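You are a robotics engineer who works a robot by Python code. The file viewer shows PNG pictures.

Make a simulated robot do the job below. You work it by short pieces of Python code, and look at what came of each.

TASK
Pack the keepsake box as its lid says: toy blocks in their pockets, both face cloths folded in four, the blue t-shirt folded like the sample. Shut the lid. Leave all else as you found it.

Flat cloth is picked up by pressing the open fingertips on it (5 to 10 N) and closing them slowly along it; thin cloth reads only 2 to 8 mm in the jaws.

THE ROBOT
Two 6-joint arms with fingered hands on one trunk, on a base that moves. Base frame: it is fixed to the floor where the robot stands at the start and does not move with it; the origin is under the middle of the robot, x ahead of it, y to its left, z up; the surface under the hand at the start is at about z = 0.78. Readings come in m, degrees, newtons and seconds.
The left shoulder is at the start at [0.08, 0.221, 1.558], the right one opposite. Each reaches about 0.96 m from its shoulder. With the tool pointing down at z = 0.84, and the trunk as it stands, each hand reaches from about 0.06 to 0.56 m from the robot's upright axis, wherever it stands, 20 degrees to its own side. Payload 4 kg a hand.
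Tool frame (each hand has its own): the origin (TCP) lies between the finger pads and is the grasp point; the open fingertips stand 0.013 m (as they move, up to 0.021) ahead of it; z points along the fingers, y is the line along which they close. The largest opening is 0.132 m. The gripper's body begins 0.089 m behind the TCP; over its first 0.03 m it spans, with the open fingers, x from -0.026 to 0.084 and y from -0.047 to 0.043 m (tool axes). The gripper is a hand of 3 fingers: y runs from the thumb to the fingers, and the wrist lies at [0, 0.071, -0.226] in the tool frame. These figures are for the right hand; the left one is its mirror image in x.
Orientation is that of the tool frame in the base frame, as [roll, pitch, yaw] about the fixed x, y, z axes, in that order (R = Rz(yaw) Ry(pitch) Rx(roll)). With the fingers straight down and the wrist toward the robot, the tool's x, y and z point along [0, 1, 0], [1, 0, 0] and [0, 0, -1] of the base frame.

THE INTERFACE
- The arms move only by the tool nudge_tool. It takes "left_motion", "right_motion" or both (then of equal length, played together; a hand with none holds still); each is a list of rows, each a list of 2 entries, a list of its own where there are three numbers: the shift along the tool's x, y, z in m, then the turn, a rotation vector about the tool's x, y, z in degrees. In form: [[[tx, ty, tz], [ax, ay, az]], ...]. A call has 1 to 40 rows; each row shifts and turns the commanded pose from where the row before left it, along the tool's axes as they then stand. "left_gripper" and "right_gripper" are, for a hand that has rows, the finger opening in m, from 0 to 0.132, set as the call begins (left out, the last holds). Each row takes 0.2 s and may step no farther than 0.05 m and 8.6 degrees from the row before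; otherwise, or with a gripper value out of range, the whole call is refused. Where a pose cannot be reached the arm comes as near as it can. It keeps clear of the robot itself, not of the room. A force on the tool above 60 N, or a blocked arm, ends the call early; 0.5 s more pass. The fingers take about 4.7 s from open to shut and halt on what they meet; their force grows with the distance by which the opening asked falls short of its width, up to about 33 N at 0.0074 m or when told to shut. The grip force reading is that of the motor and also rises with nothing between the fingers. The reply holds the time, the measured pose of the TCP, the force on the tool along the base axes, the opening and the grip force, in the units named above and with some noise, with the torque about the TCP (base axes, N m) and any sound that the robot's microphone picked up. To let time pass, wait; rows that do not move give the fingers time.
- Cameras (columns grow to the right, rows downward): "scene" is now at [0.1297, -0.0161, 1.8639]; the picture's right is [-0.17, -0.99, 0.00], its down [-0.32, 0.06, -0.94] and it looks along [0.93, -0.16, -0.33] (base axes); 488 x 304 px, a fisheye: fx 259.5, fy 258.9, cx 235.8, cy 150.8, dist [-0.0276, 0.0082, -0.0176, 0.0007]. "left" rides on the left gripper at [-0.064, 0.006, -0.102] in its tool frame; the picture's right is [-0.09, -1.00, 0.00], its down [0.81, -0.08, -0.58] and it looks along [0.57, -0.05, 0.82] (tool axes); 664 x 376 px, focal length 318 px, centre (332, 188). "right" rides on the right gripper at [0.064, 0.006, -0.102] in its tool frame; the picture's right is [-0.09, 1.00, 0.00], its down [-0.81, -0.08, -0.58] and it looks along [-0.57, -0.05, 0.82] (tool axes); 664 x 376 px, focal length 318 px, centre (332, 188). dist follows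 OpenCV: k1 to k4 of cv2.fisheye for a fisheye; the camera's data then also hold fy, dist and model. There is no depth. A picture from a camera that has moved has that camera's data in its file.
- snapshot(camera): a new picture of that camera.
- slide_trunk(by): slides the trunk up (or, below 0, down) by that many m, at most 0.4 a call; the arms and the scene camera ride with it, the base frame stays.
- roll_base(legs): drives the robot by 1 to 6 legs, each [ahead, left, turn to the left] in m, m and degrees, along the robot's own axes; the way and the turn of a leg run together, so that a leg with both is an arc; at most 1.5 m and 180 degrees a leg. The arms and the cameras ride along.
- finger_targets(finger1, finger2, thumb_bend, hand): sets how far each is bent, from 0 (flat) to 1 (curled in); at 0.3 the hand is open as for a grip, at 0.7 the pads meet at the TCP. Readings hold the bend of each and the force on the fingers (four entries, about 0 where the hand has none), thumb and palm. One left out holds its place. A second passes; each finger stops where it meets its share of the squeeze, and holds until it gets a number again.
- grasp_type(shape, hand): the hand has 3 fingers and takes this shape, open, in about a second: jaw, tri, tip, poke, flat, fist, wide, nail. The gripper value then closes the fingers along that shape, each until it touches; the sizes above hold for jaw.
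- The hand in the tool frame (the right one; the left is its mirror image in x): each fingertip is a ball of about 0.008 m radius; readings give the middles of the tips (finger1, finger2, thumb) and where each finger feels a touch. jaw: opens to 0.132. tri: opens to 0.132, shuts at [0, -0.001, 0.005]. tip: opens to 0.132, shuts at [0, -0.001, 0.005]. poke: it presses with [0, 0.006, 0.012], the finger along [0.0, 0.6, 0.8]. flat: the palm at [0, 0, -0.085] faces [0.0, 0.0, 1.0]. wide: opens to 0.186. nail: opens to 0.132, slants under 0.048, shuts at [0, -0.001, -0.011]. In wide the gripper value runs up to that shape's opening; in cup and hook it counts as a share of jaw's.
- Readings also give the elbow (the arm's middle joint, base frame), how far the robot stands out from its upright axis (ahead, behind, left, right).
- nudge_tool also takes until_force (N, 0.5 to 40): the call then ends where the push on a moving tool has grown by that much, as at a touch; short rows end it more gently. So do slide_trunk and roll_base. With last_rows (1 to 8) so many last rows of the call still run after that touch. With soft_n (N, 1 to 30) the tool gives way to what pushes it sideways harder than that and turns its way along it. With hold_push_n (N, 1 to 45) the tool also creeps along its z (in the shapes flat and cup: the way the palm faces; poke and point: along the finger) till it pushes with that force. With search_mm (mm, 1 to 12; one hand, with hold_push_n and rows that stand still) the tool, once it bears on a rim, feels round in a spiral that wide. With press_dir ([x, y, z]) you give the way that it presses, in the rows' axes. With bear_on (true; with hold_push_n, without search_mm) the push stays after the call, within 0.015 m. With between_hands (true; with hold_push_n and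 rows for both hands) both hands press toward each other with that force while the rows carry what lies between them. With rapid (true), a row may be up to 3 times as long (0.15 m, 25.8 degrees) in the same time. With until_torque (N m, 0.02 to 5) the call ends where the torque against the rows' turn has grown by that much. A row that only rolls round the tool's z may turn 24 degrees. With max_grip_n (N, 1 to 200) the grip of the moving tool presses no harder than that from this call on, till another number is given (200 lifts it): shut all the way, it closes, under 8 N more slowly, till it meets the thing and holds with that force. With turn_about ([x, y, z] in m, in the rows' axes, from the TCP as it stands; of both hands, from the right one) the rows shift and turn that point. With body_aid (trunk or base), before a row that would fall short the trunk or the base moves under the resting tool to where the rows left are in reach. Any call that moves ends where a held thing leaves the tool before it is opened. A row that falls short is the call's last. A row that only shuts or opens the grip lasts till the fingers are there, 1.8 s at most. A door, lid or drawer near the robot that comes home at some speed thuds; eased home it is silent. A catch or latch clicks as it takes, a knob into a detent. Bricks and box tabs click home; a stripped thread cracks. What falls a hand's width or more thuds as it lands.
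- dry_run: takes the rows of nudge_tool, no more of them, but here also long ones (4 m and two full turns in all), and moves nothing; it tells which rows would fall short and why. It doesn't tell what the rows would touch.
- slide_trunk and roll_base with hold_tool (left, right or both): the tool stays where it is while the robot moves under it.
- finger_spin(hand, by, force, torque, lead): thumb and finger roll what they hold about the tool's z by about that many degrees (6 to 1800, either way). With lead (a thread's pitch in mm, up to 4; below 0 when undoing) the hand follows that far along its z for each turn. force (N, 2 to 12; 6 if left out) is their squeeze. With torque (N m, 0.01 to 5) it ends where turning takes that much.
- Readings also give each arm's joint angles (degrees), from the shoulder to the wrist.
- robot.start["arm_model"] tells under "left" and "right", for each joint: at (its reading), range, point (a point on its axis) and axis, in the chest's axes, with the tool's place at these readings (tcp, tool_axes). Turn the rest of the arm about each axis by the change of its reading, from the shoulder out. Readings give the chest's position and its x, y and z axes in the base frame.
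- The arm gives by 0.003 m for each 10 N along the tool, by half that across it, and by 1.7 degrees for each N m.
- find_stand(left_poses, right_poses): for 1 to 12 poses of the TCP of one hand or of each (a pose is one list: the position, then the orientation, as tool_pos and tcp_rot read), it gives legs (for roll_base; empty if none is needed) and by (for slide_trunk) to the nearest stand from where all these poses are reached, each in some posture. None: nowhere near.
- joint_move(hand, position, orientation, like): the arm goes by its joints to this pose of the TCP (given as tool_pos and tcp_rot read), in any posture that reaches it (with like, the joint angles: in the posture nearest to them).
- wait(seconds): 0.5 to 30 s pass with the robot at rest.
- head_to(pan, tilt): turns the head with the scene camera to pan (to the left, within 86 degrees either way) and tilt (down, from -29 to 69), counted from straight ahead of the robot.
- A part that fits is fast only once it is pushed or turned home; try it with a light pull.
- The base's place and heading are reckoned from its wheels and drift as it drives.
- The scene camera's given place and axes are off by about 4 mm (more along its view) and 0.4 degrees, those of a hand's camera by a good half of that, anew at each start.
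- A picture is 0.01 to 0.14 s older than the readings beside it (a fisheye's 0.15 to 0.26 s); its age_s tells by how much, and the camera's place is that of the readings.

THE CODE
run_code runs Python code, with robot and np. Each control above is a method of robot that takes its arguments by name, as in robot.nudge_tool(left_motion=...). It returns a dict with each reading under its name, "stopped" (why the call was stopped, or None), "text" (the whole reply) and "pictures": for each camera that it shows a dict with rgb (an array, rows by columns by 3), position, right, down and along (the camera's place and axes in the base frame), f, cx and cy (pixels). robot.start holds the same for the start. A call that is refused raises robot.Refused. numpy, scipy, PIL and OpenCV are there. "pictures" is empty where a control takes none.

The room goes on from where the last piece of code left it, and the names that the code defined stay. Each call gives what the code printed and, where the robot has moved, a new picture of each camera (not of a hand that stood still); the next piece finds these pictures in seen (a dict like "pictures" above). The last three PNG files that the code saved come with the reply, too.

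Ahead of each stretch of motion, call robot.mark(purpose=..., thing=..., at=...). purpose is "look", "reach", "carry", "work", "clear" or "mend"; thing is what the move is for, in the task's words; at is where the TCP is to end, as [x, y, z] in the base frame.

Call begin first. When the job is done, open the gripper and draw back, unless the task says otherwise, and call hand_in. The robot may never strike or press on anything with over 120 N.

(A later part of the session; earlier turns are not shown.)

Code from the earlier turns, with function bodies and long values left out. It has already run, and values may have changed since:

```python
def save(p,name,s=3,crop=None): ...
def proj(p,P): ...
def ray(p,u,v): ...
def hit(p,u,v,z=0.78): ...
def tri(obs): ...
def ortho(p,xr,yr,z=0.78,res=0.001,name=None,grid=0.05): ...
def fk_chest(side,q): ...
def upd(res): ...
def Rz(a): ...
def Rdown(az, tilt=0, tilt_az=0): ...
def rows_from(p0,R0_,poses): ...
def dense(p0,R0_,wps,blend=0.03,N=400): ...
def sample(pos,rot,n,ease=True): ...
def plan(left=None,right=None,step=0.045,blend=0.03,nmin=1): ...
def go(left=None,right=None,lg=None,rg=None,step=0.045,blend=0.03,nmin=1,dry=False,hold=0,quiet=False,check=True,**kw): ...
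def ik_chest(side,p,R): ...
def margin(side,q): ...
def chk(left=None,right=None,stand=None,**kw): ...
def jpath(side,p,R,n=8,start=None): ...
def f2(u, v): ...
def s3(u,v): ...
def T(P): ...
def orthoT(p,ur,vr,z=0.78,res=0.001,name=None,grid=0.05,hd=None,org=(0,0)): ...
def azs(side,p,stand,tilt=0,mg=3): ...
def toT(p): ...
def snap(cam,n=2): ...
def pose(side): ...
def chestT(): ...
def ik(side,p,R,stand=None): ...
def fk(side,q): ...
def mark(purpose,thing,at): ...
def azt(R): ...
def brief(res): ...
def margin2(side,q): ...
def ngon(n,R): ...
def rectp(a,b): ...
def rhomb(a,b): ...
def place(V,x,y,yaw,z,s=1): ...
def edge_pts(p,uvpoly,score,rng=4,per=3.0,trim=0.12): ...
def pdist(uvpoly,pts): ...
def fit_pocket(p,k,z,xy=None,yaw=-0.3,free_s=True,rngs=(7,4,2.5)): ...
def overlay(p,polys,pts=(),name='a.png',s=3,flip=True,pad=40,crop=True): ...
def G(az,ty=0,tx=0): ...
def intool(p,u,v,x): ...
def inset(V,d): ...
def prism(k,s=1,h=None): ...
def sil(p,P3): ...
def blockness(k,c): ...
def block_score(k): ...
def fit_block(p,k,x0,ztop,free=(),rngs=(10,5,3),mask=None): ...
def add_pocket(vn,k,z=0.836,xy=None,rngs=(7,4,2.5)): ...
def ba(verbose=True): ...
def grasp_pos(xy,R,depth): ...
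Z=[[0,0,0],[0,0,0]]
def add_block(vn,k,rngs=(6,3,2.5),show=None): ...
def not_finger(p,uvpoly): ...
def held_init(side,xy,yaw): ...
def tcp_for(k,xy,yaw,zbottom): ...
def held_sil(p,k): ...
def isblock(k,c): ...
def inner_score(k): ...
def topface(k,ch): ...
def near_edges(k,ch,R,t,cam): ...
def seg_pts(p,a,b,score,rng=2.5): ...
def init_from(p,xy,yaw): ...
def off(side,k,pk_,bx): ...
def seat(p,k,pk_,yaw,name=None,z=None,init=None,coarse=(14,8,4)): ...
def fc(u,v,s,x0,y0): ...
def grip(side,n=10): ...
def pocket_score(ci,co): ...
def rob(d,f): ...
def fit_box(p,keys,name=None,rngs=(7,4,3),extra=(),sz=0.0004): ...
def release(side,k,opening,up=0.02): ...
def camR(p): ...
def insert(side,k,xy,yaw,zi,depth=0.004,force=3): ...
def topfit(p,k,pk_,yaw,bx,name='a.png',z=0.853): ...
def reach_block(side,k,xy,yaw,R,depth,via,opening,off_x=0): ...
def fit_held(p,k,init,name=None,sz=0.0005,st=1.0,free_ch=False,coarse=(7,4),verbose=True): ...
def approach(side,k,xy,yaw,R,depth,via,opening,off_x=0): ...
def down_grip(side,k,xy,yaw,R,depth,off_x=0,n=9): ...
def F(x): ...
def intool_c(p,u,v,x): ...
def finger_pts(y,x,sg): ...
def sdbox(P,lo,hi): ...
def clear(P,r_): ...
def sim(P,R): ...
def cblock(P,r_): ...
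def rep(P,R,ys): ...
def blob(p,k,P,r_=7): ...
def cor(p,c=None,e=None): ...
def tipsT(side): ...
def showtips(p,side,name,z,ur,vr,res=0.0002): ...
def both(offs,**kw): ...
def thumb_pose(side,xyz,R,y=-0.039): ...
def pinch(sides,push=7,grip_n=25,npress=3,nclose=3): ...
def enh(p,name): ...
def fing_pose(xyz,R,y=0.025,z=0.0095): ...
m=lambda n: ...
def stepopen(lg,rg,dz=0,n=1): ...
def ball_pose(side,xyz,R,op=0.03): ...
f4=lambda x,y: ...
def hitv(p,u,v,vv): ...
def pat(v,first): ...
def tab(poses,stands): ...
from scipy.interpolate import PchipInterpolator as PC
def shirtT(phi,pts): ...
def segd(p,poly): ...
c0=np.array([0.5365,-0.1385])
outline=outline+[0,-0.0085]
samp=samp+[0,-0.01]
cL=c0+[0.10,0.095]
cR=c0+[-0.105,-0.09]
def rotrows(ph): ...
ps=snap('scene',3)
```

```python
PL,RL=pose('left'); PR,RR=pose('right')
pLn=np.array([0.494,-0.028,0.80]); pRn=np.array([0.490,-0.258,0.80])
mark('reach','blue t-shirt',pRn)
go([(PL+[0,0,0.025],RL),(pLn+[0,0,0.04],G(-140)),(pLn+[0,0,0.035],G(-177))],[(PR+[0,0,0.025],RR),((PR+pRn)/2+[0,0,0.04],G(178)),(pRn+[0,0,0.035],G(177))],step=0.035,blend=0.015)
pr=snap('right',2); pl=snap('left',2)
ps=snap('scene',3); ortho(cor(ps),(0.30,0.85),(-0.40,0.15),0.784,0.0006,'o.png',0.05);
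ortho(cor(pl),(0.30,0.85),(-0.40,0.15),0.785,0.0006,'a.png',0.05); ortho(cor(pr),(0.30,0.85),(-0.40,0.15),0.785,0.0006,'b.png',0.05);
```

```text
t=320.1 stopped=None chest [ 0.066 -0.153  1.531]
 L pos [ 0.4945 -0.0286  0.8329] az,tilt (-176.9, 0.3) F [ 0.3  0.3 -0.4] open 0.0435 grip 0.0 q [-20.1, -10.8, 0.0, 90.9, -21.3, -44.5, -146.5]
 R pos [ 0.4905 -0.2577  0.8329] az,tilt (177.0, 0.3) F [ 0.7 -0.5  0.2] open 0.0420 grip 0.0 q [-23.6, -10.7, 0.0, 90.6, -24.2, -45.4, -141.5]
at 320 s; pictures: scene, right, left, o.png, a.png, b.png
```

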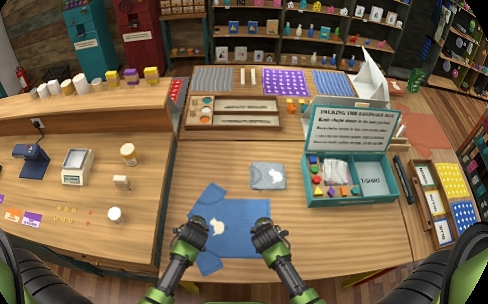

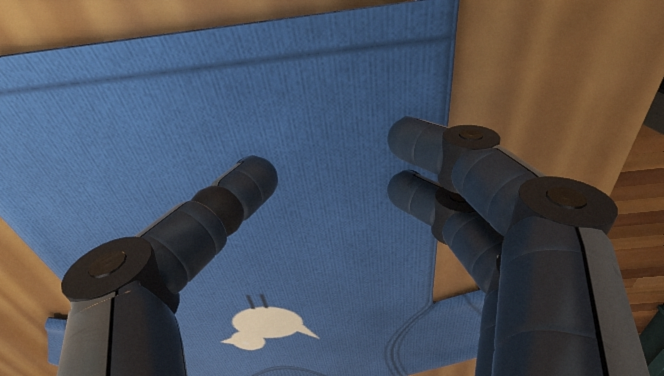

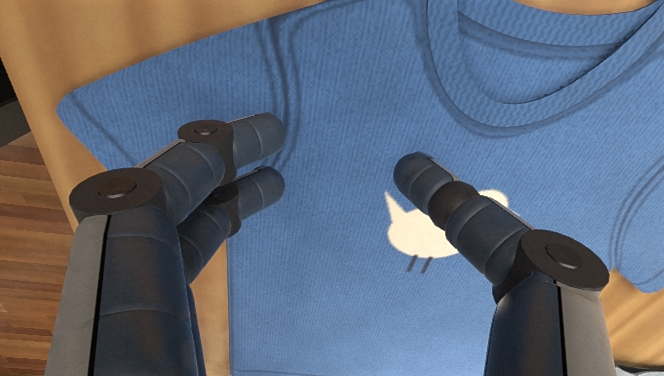

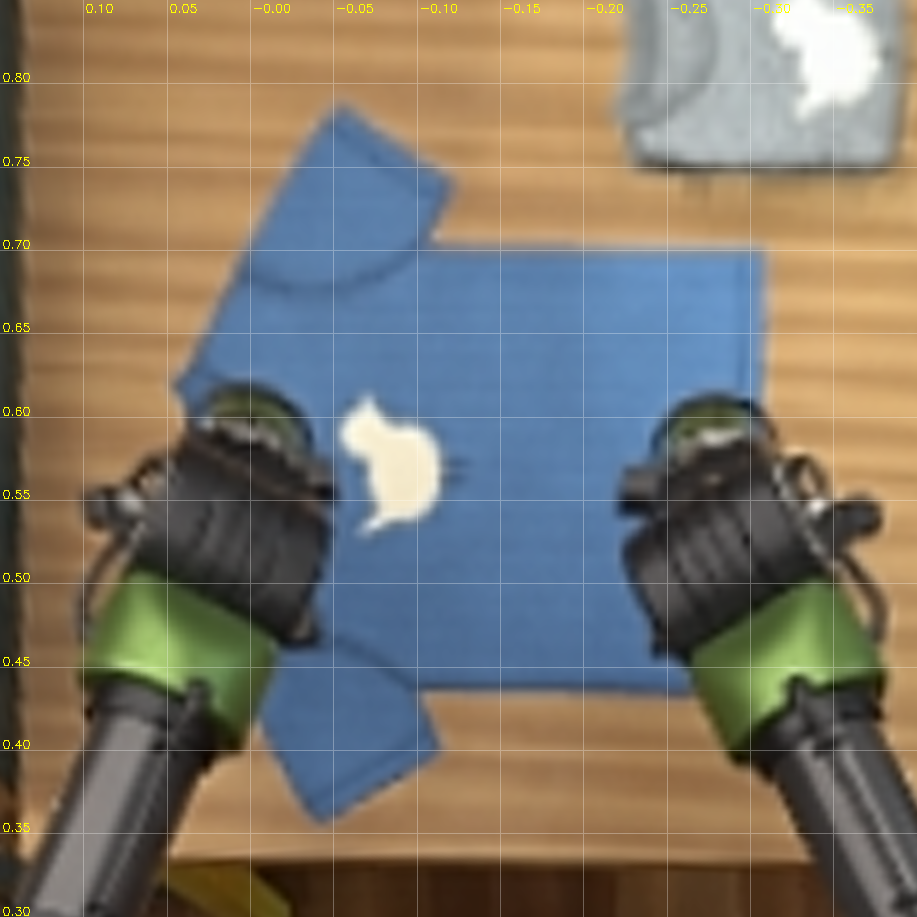

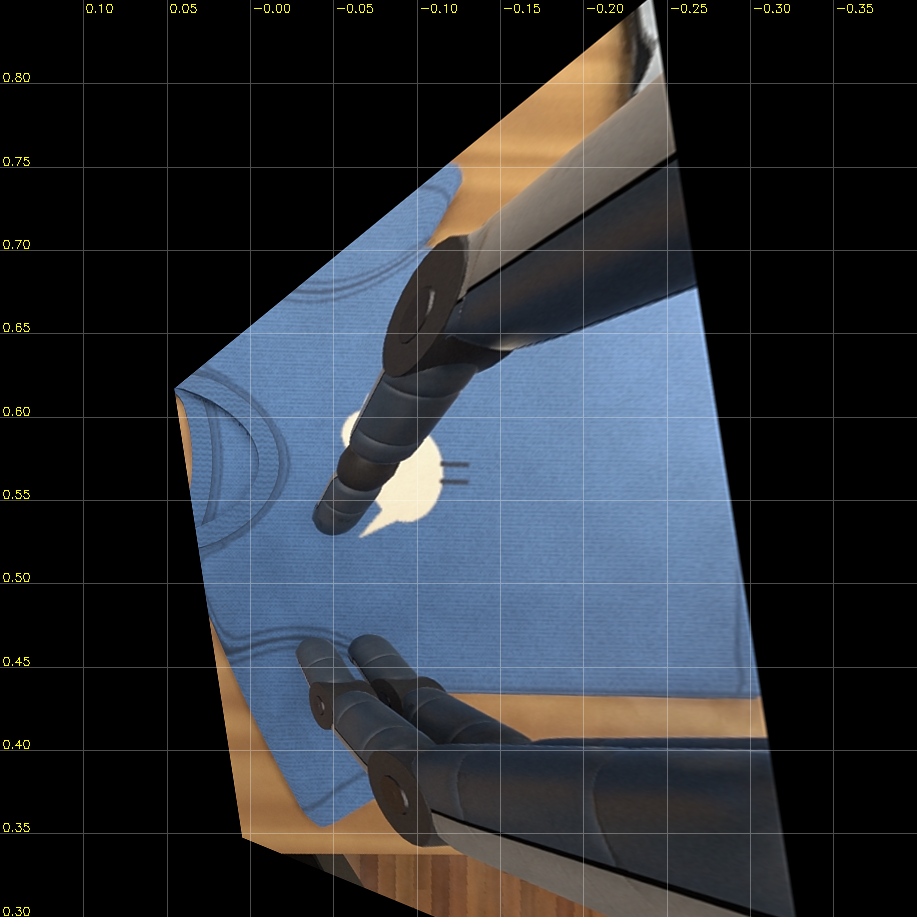

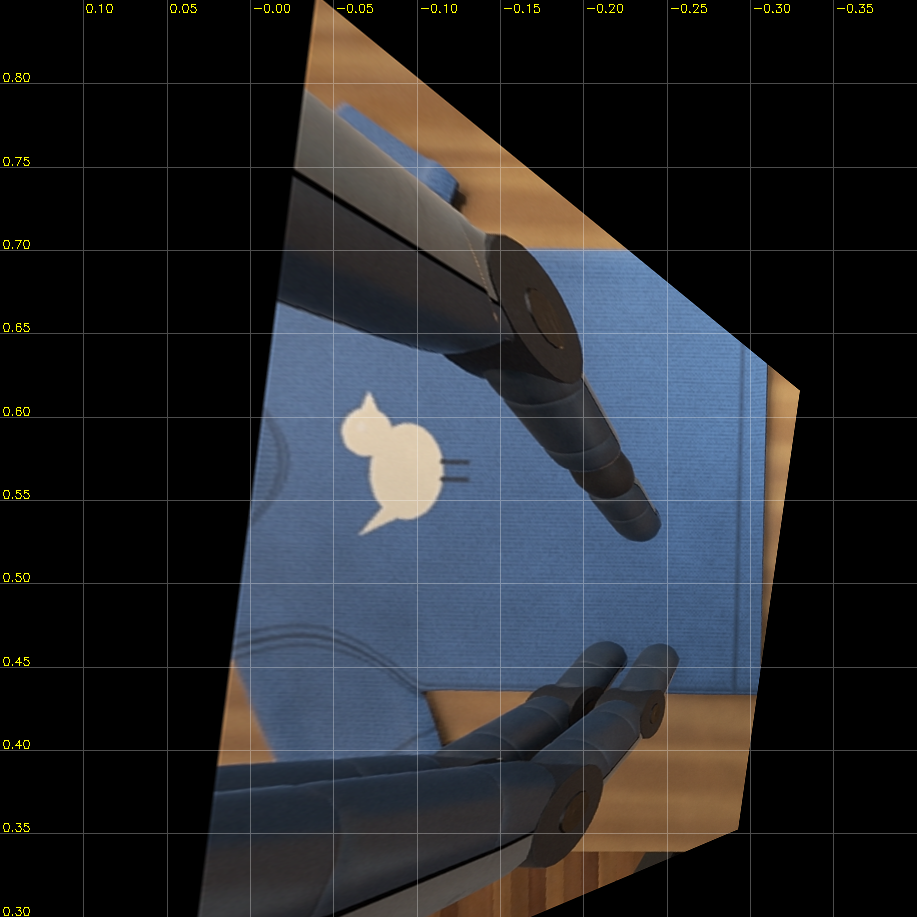

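```python
def tuckpath(side,p0,az,pts): return [(np.array([p0[0]+du,p0[1],z]),G(az,0,tx)) for du,z,tx in pts]
up=[(0.004,0.83,0),(0.05,0.885,5),(0.112,0.928,15)]
down=[(0.082,0.908,25),(0.028,0.868,40),(-0.022,0.838,50),(-0.06,0.822,55),(-0.085,0.815,55)]
Lp=tuckpath('left',pLn,-177,up+down); Rp=tuckpath('right',pRn,177,up+down)
chk(Lp,Rp,step=0.03); go(Lp,Rp,step=0.03,dry=True);
```

```text
left margins [23, 22, 21, 21, 22, 25, 34, 50, 50, 47, 46, 45, 44, 45, 37, 34] end [ -68.  -19.    0.   61. -108.  -81.  -40.]
right margins [28, 27, 25, 26, 26, 30, 39, 51, 50, 48, 47, 46, 47, 41, 34, 30] end [ -73.  -17.    0.   60. -104.  -84.  -42.]
16 rows: every row is in reach
left fingertips at the last pose, as now bent (base frame): [[0.38, 0.11, 0.789], [0.389, 0.087, 0.789], [0.415, 0.111, 0.838]]
right fingertips at the last pose, as now bent (base frame): [[0.456, -0.132, 0.789], [0.451, -0.108, 0.788], [0.485, -0.111, 0.838]]
at 320 s; pictures: scene
```

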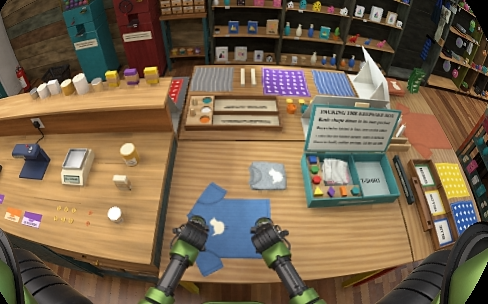

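```python
pLn=np.array([0.495,-0.028,0.7995]); pRn=np.array([0.4905,-0.258,0.7995])
go([(pLn,G(-178))],[(pRn,G(178))],step=0.012)
mark('work','blue t-shirt',pRn)
pinch(['left','right'],push=7)
pr=snap('right',2); save(pr['rgb'][::-1,::-1],'r.png',2)
pl=snap('left',2); save(pl['rgb'][::-1,::-1],'l.png',2)
ps=snap('scene',3); ortho(cor(ps),(0.30,0.85),(-0.40,0.15),0.784,0.0006,'o.png',0.05);
```

```text
t=321.2 stopped=None chest [ 0.066 -0.153  1.531]
 L pos [ 0.494  -0.0282  0.7999] az,tilt (-177.9, 0.4) F [-0.3 -0.4  0.4] open 0.0435 grip 0.0 q [-19.4, -9.3, 0.0, 83.7, -21.5, -38.5, -146.0]
 R pos [ 0.4898 -0.2579  0.7993] az,tilt (177.9, 0.1) F [ 0.9 -0.2 -0.1] open 0.0420 grip 0.1 q [-23.4, -9.0, 0.0, 83.2, -26.0, -40.0, -139.4]
t=322.4 stopped=None chest [ 0.064 -0.153  1.532]
 L pos [ 0.4941 -0.0281  0.7961] az,tilt (-177.9, 0.3) F [-1.3  0.8  9.4] open 0.0412 grip 0.1 q [-19.3, -8.9, 0.0, 82.4, -22.1, -37.6, -145.4]
 R pos [ 0.4901 -0.2578  0.7957] az,tilt (177.9, 0.1) F [-1.6 -0.4  9. ] open 0.0428 grip 0.0 q [-23.2, -8.5, 0.0, 82.0, -25.9, -39.1, -139.3]
t=325.7 stopped=None chest [ 0.065 -0.153  1.531]
 L pos [ 0.4947 -0.0286  0.7957] az,tilt (-177.9, 0.4) F [-0.4  1.   7.4] open 0.0000 grip 24.9 q [-19.4, -8.9, 0.0, 82.4, -22.0, -37.6, -145.4]
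 R pos [ 0.4907 -0.2575  0.7958] az,tilt (177.9, 0.2) F [0.1 0.7 6.2] open 0.0000 grip 24.8 q [-23.2, -8.6, 0.0, 82.1, -25.7, -39.1, -139.5]
left [[-0.0114, 0.0045, 0.0046], [0.0118, 0.0051, 0.0054], [0.0006, -0.0089, 0.0024]] [0.71, 0.71, 0.72]
right [[0.0118, 0.0056, 0.0047], [-0.0111, 0.0058, 0.0049], [-0.0004, -0.0088, 0.0037]] [0.71, 0.71, 0.69]
at 326 s; pictures: scene, right, left, r.png, l.png, o.png
```

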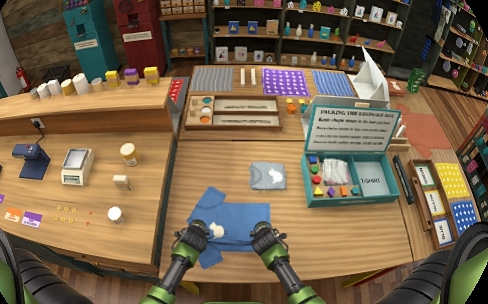

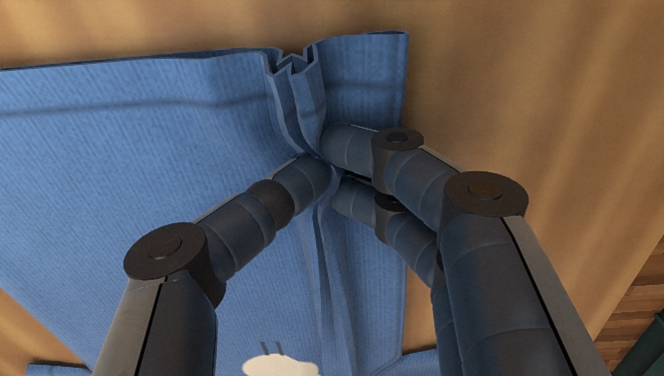

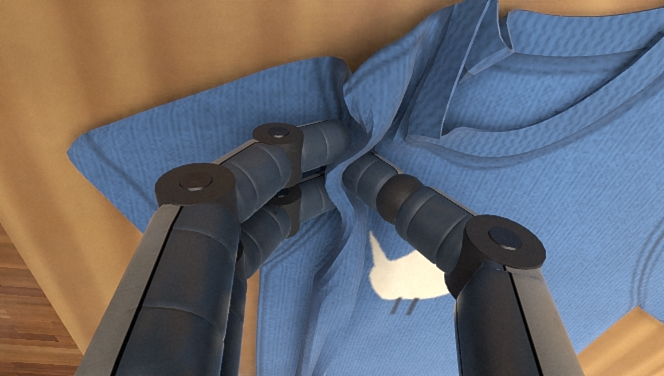

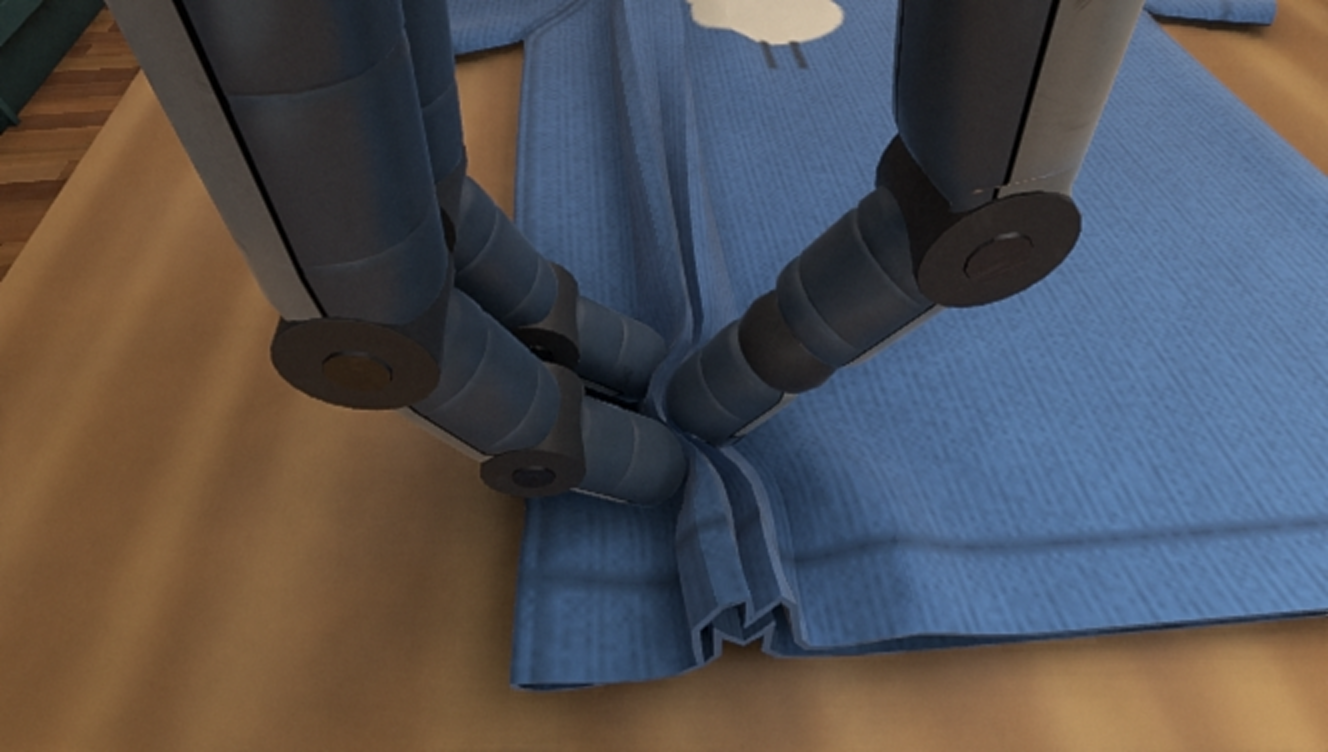

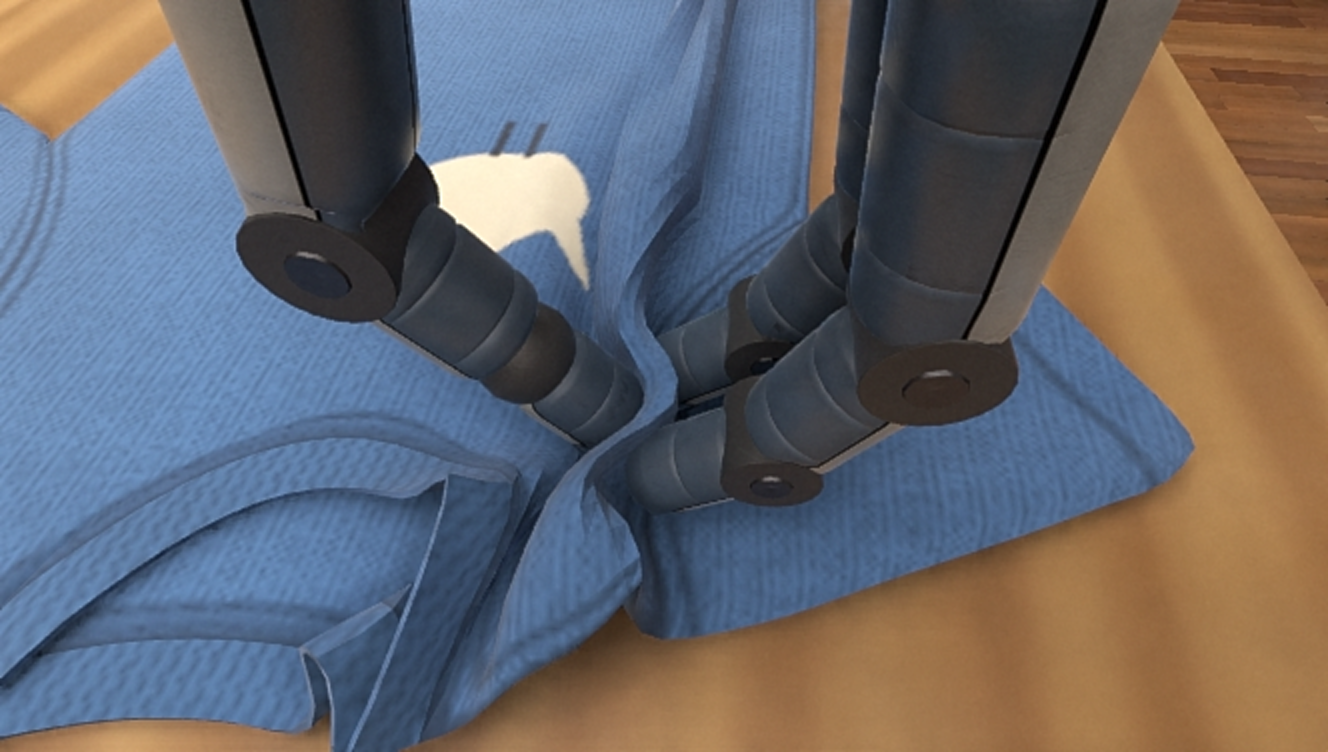

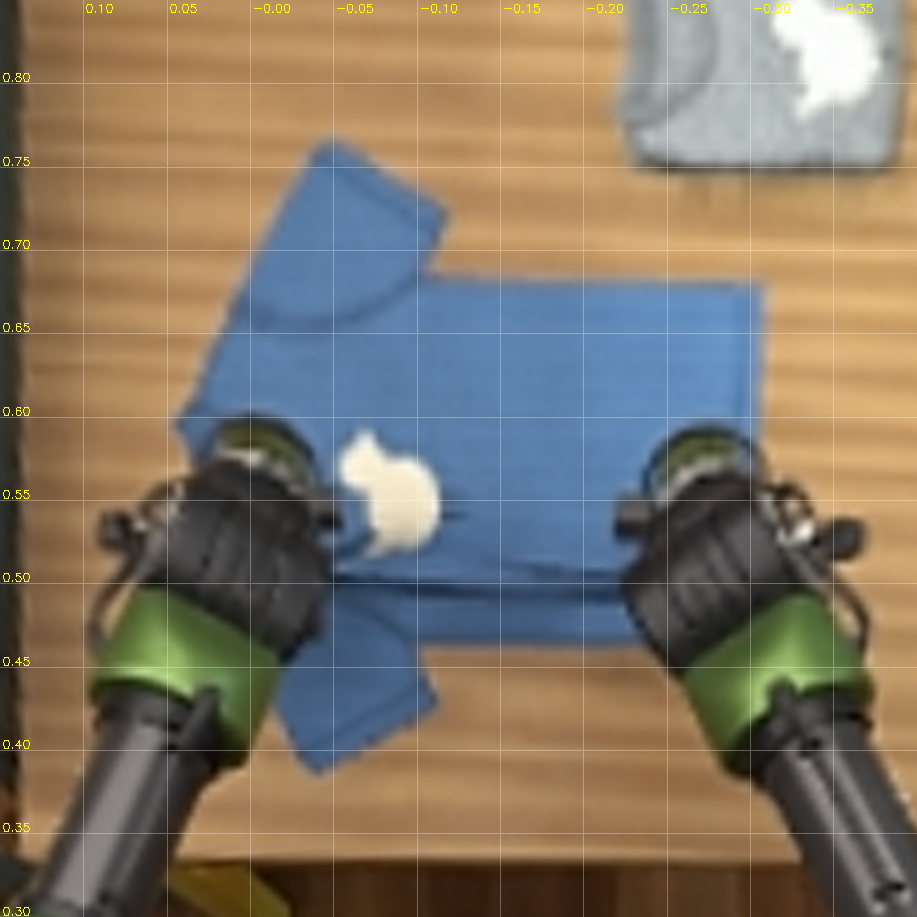

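```python
PL,_=pose('left'); PR,_=pose('right'); pL0,pR0=PL.copy(),PR.copy()
mark('work','blue t-shirt',[0.6,PR[1],0.928])
go(tuckpath('left',pL0+[0,-0.001,0],-178,up),tuckpath('right',pR0+[0,0.001,0],178,up),step=0.018)
pr=snap('right',2); save(pr['rgb'][::-1,::-1],'r.png',2)
pl=snap('left',2); save(pl['rgb'][::-1,::-1],'l.png',2)
ps=snap('scene',3); ortho(cor(ps),(0.30,0.85),(-0.40,0.15),0.784,0.0006,'o.png',0.05);
```

```text
t=328.6 stopped=None chest [ 0.067 -0.153  1.531]
 L pos [ 0.6057 -0.0298  0.9248] az,tilt (-178.3, 14.9) F [ 0.1 -0.7 -0.5] open 0.0000 grip 25.0 q [-17.1, -4.9, 0.0, 96.4, -23.8, -40.4, -150.5]
 R pos [ 0.6018 -0.257   0.9242] az,tilt (178.0, 14.9) F [-0.4 -0.2  0. ] open 0.0000 grip 24.9 q [-20.1, -4.6, 0.0, 96.0, -27.8, -42.0, -145.4]
at 329 s; pictures: scene, right, left, r.png, l.png, o.png
```

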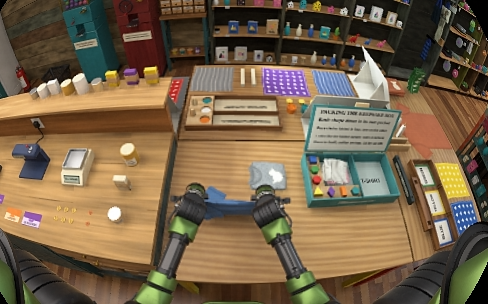

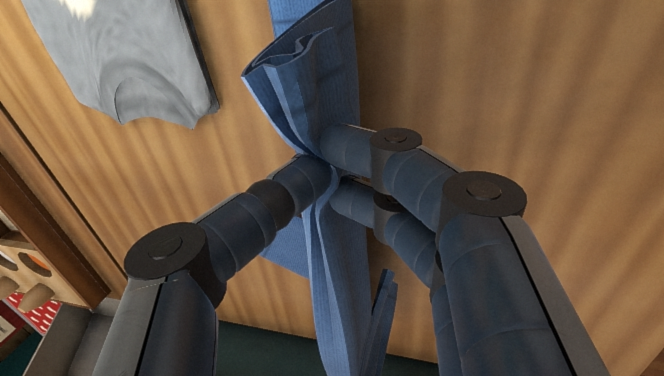

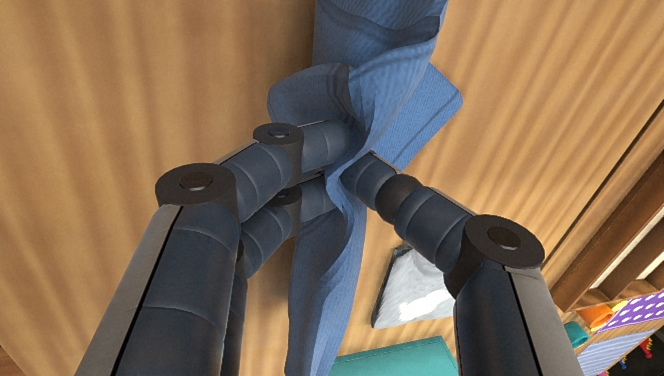

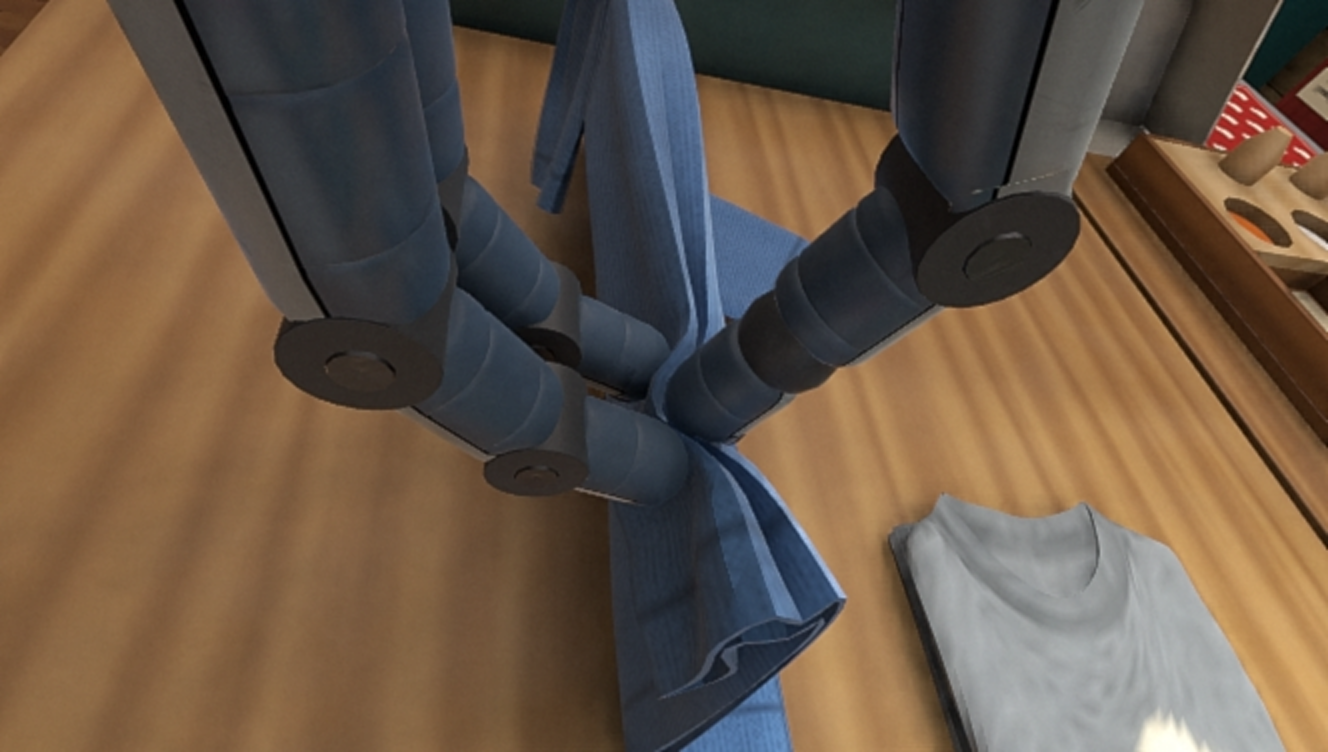

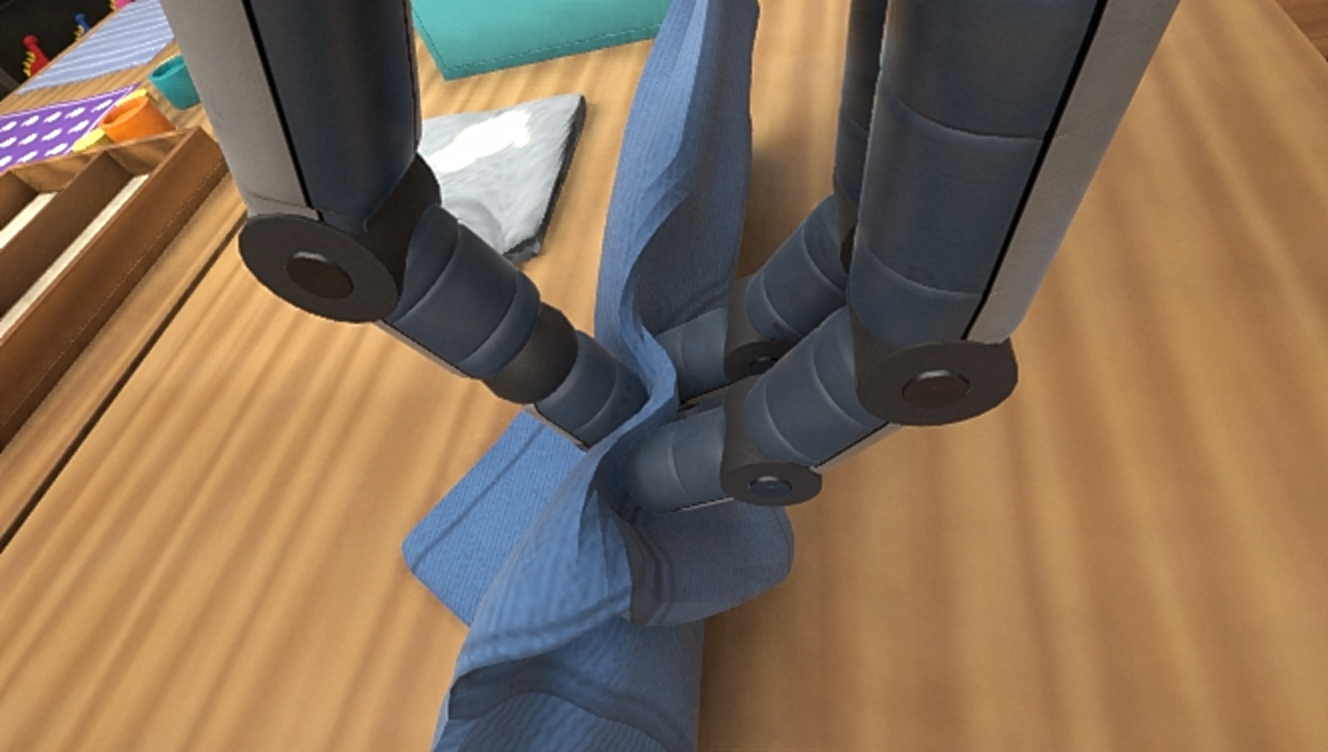

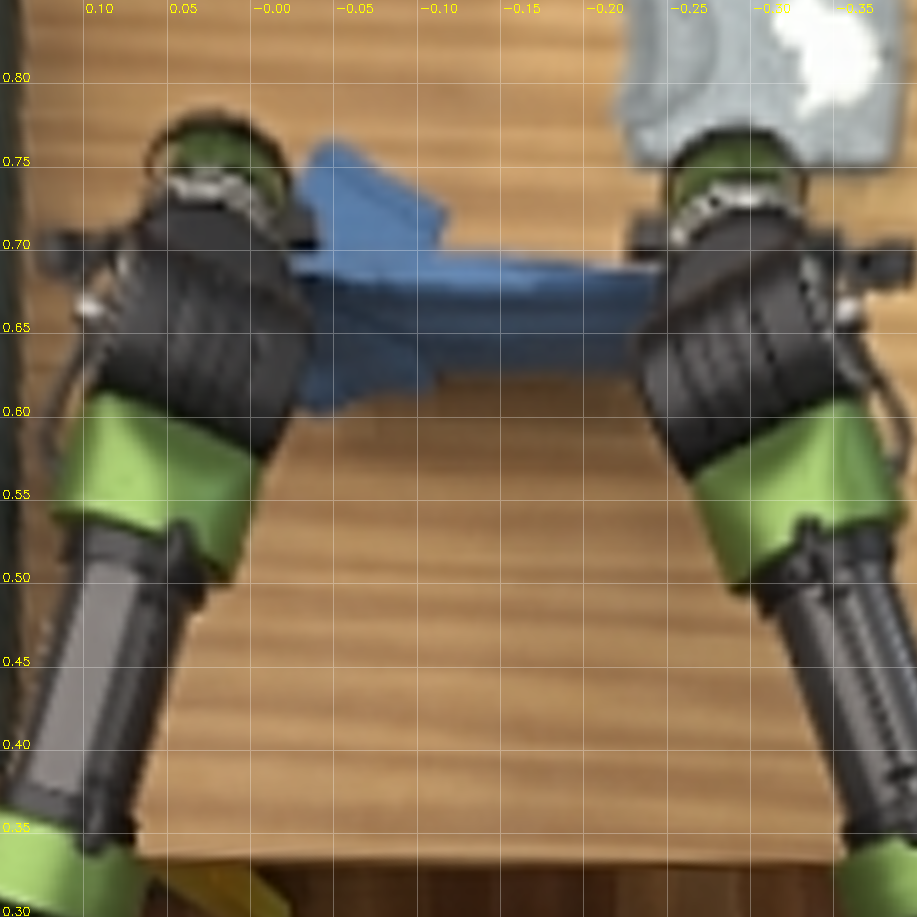

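```python
down=[(0.088,0.905,22),(0.04,0.872,32),(-0.008,0.842,40)]
mark('work','blue t-shirt',[0.41,pR0[1],0.81])
go(tuckpath('left',pL0+[0,-0.001,0],-178,down),tuckpath('right',pR0+[0,0.001,0],178,down),step=0.014)
pr=snap('right',2); save(pr['rgb'][::-1,::-1],'r.png',2)
pl=snap('left',2); save(pl['rgb'][::-1,::-1],'l.png',2)
ps=snap('scene',3); ortho(cor(ps),(0.30,0.85),(-0.40,0.15),0.784,0.0006,'o.png',0.05);
```

```text
t=332.4 stopped=None chest [ 0.065 -0.153  1.531]
 L pos [ 0.4868 -0.0299  0.8427] az,tilt (-178.0, 40.1) F [-0.  -1.9  0.5] open 0.0000 grip 25.0 q [-36.6, -21.6, 0.0, 82.7, -109.9, -40.9, -56.8]
 R pos [ 0.4828 -0.2563  0.8425] az,tilt (177.8, 40.0) F [-1.2  0.4 -1.1] open 0.0000 grip 24.8 q [-42.0, -20.5, 0.0, 82.0, -105.0, -45.4, -59.4]
at 332 s; pictures: scene, right, left, r.png, l.png, o.png
```

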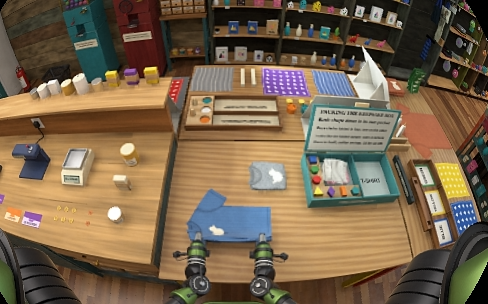

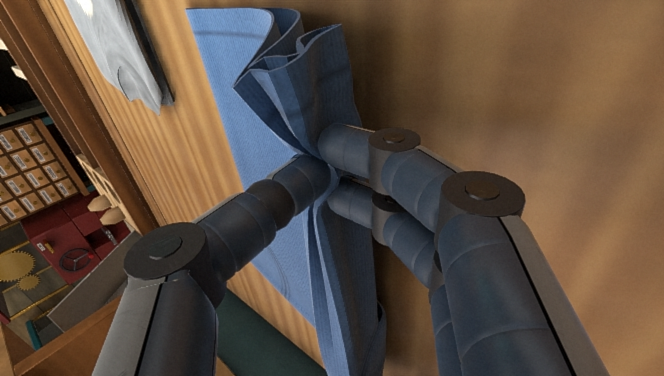

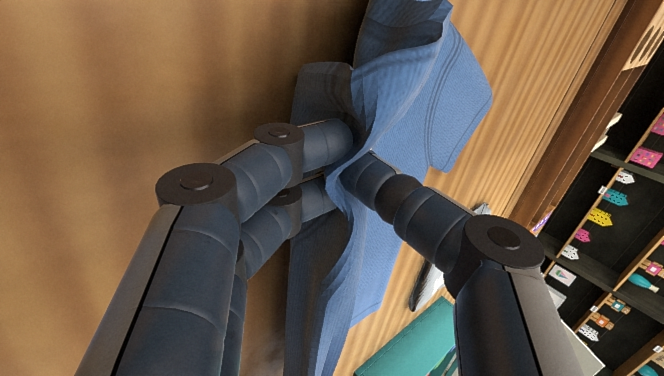

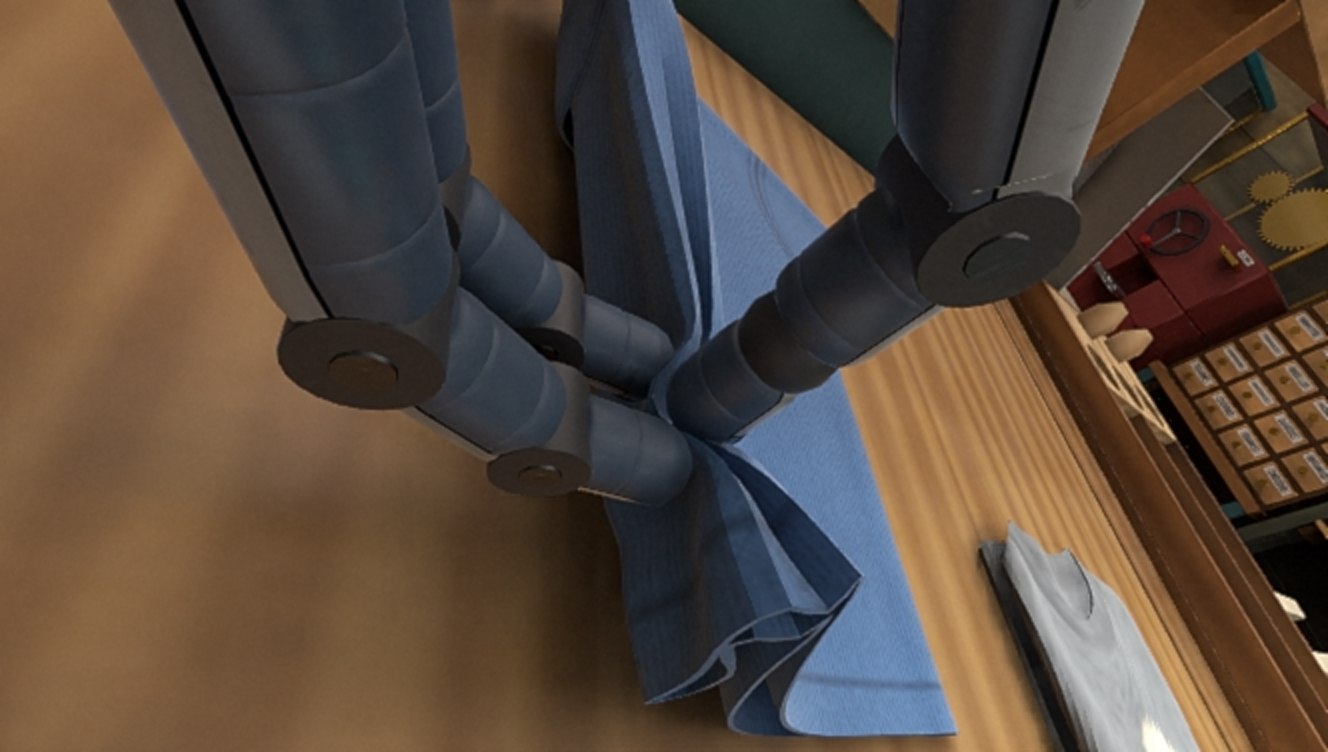

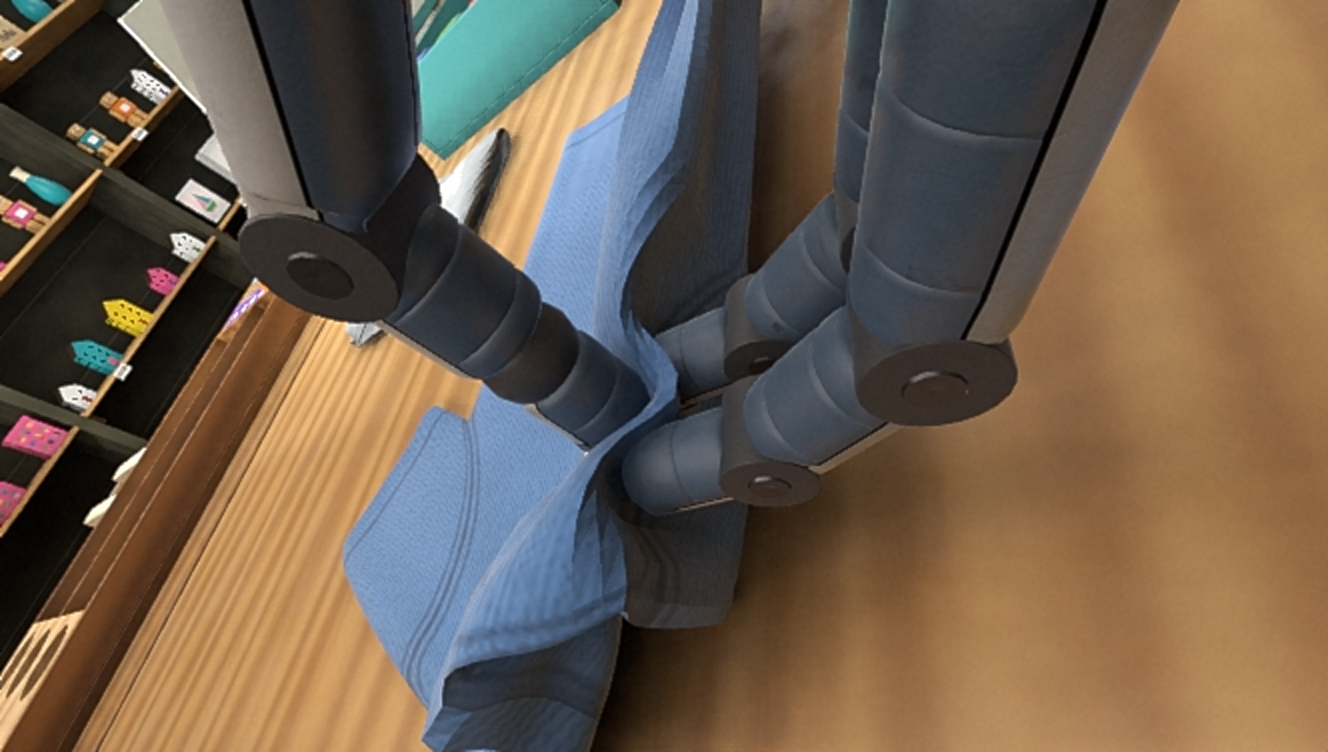

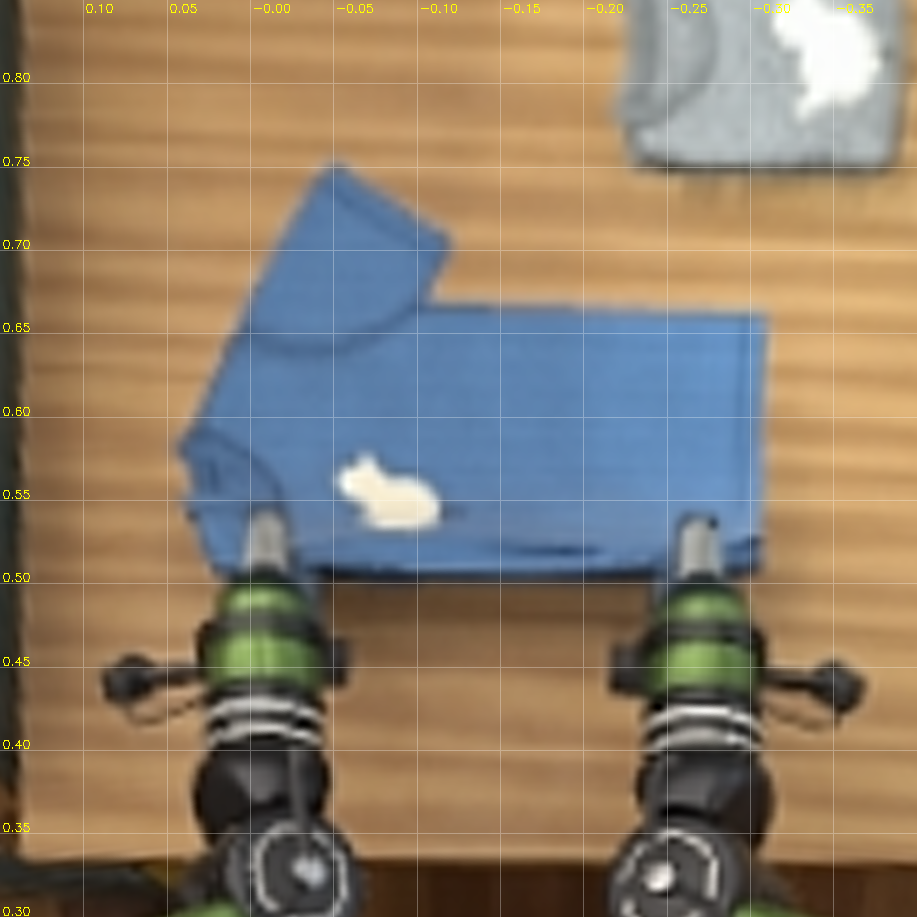

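```python
down=[(-0.035,0.818,42),(-0.055,0.8095,42),(-0.095,0.808,42)]
go(tuckpath('left',pL0+[0,-0.001,0],-178,down),tuckpath('right',pR0+[0,0.001,0],178,down),step=0.012,blend=0.01)
pr=snap('right',2); save(pr['rgb'][::-1,::-1],'r.png',2)
pl=snap('left',2); save(pl['rgb'][::-1,::-1],'l.png',2)
ps=snap('scene',3); ortho(cor(ps),(0.30,0.85),(-0.40,0.15),0.784,0.0006,'o.png',0.05);
```

```text
t=335.0 stopped=None chest [ 0.065 -0.153  1.531]
 L pos [ 0.3993 -0.0289  0.8077] az,tilt (-178.4, 41.8) F [ 0.2 -1.5  0.2] open 0.0000 grip 25.1 q [-63.3, -25.1, 0.0, 75.6, -100.0, -65.5, -50.3]
 R pos [ 0.3962 -0.2571  0.8077] az,tilt (177.8, 42.2) F [-1.7  0.7 -0.3] open 0.0000 grip 25.3 q [-69.1, -22.8, 0.0, 74.2, -95.6, -70.6, -51.6]
at 337 s; pictures: scene, right, left, r.png, l.png, o.png
```

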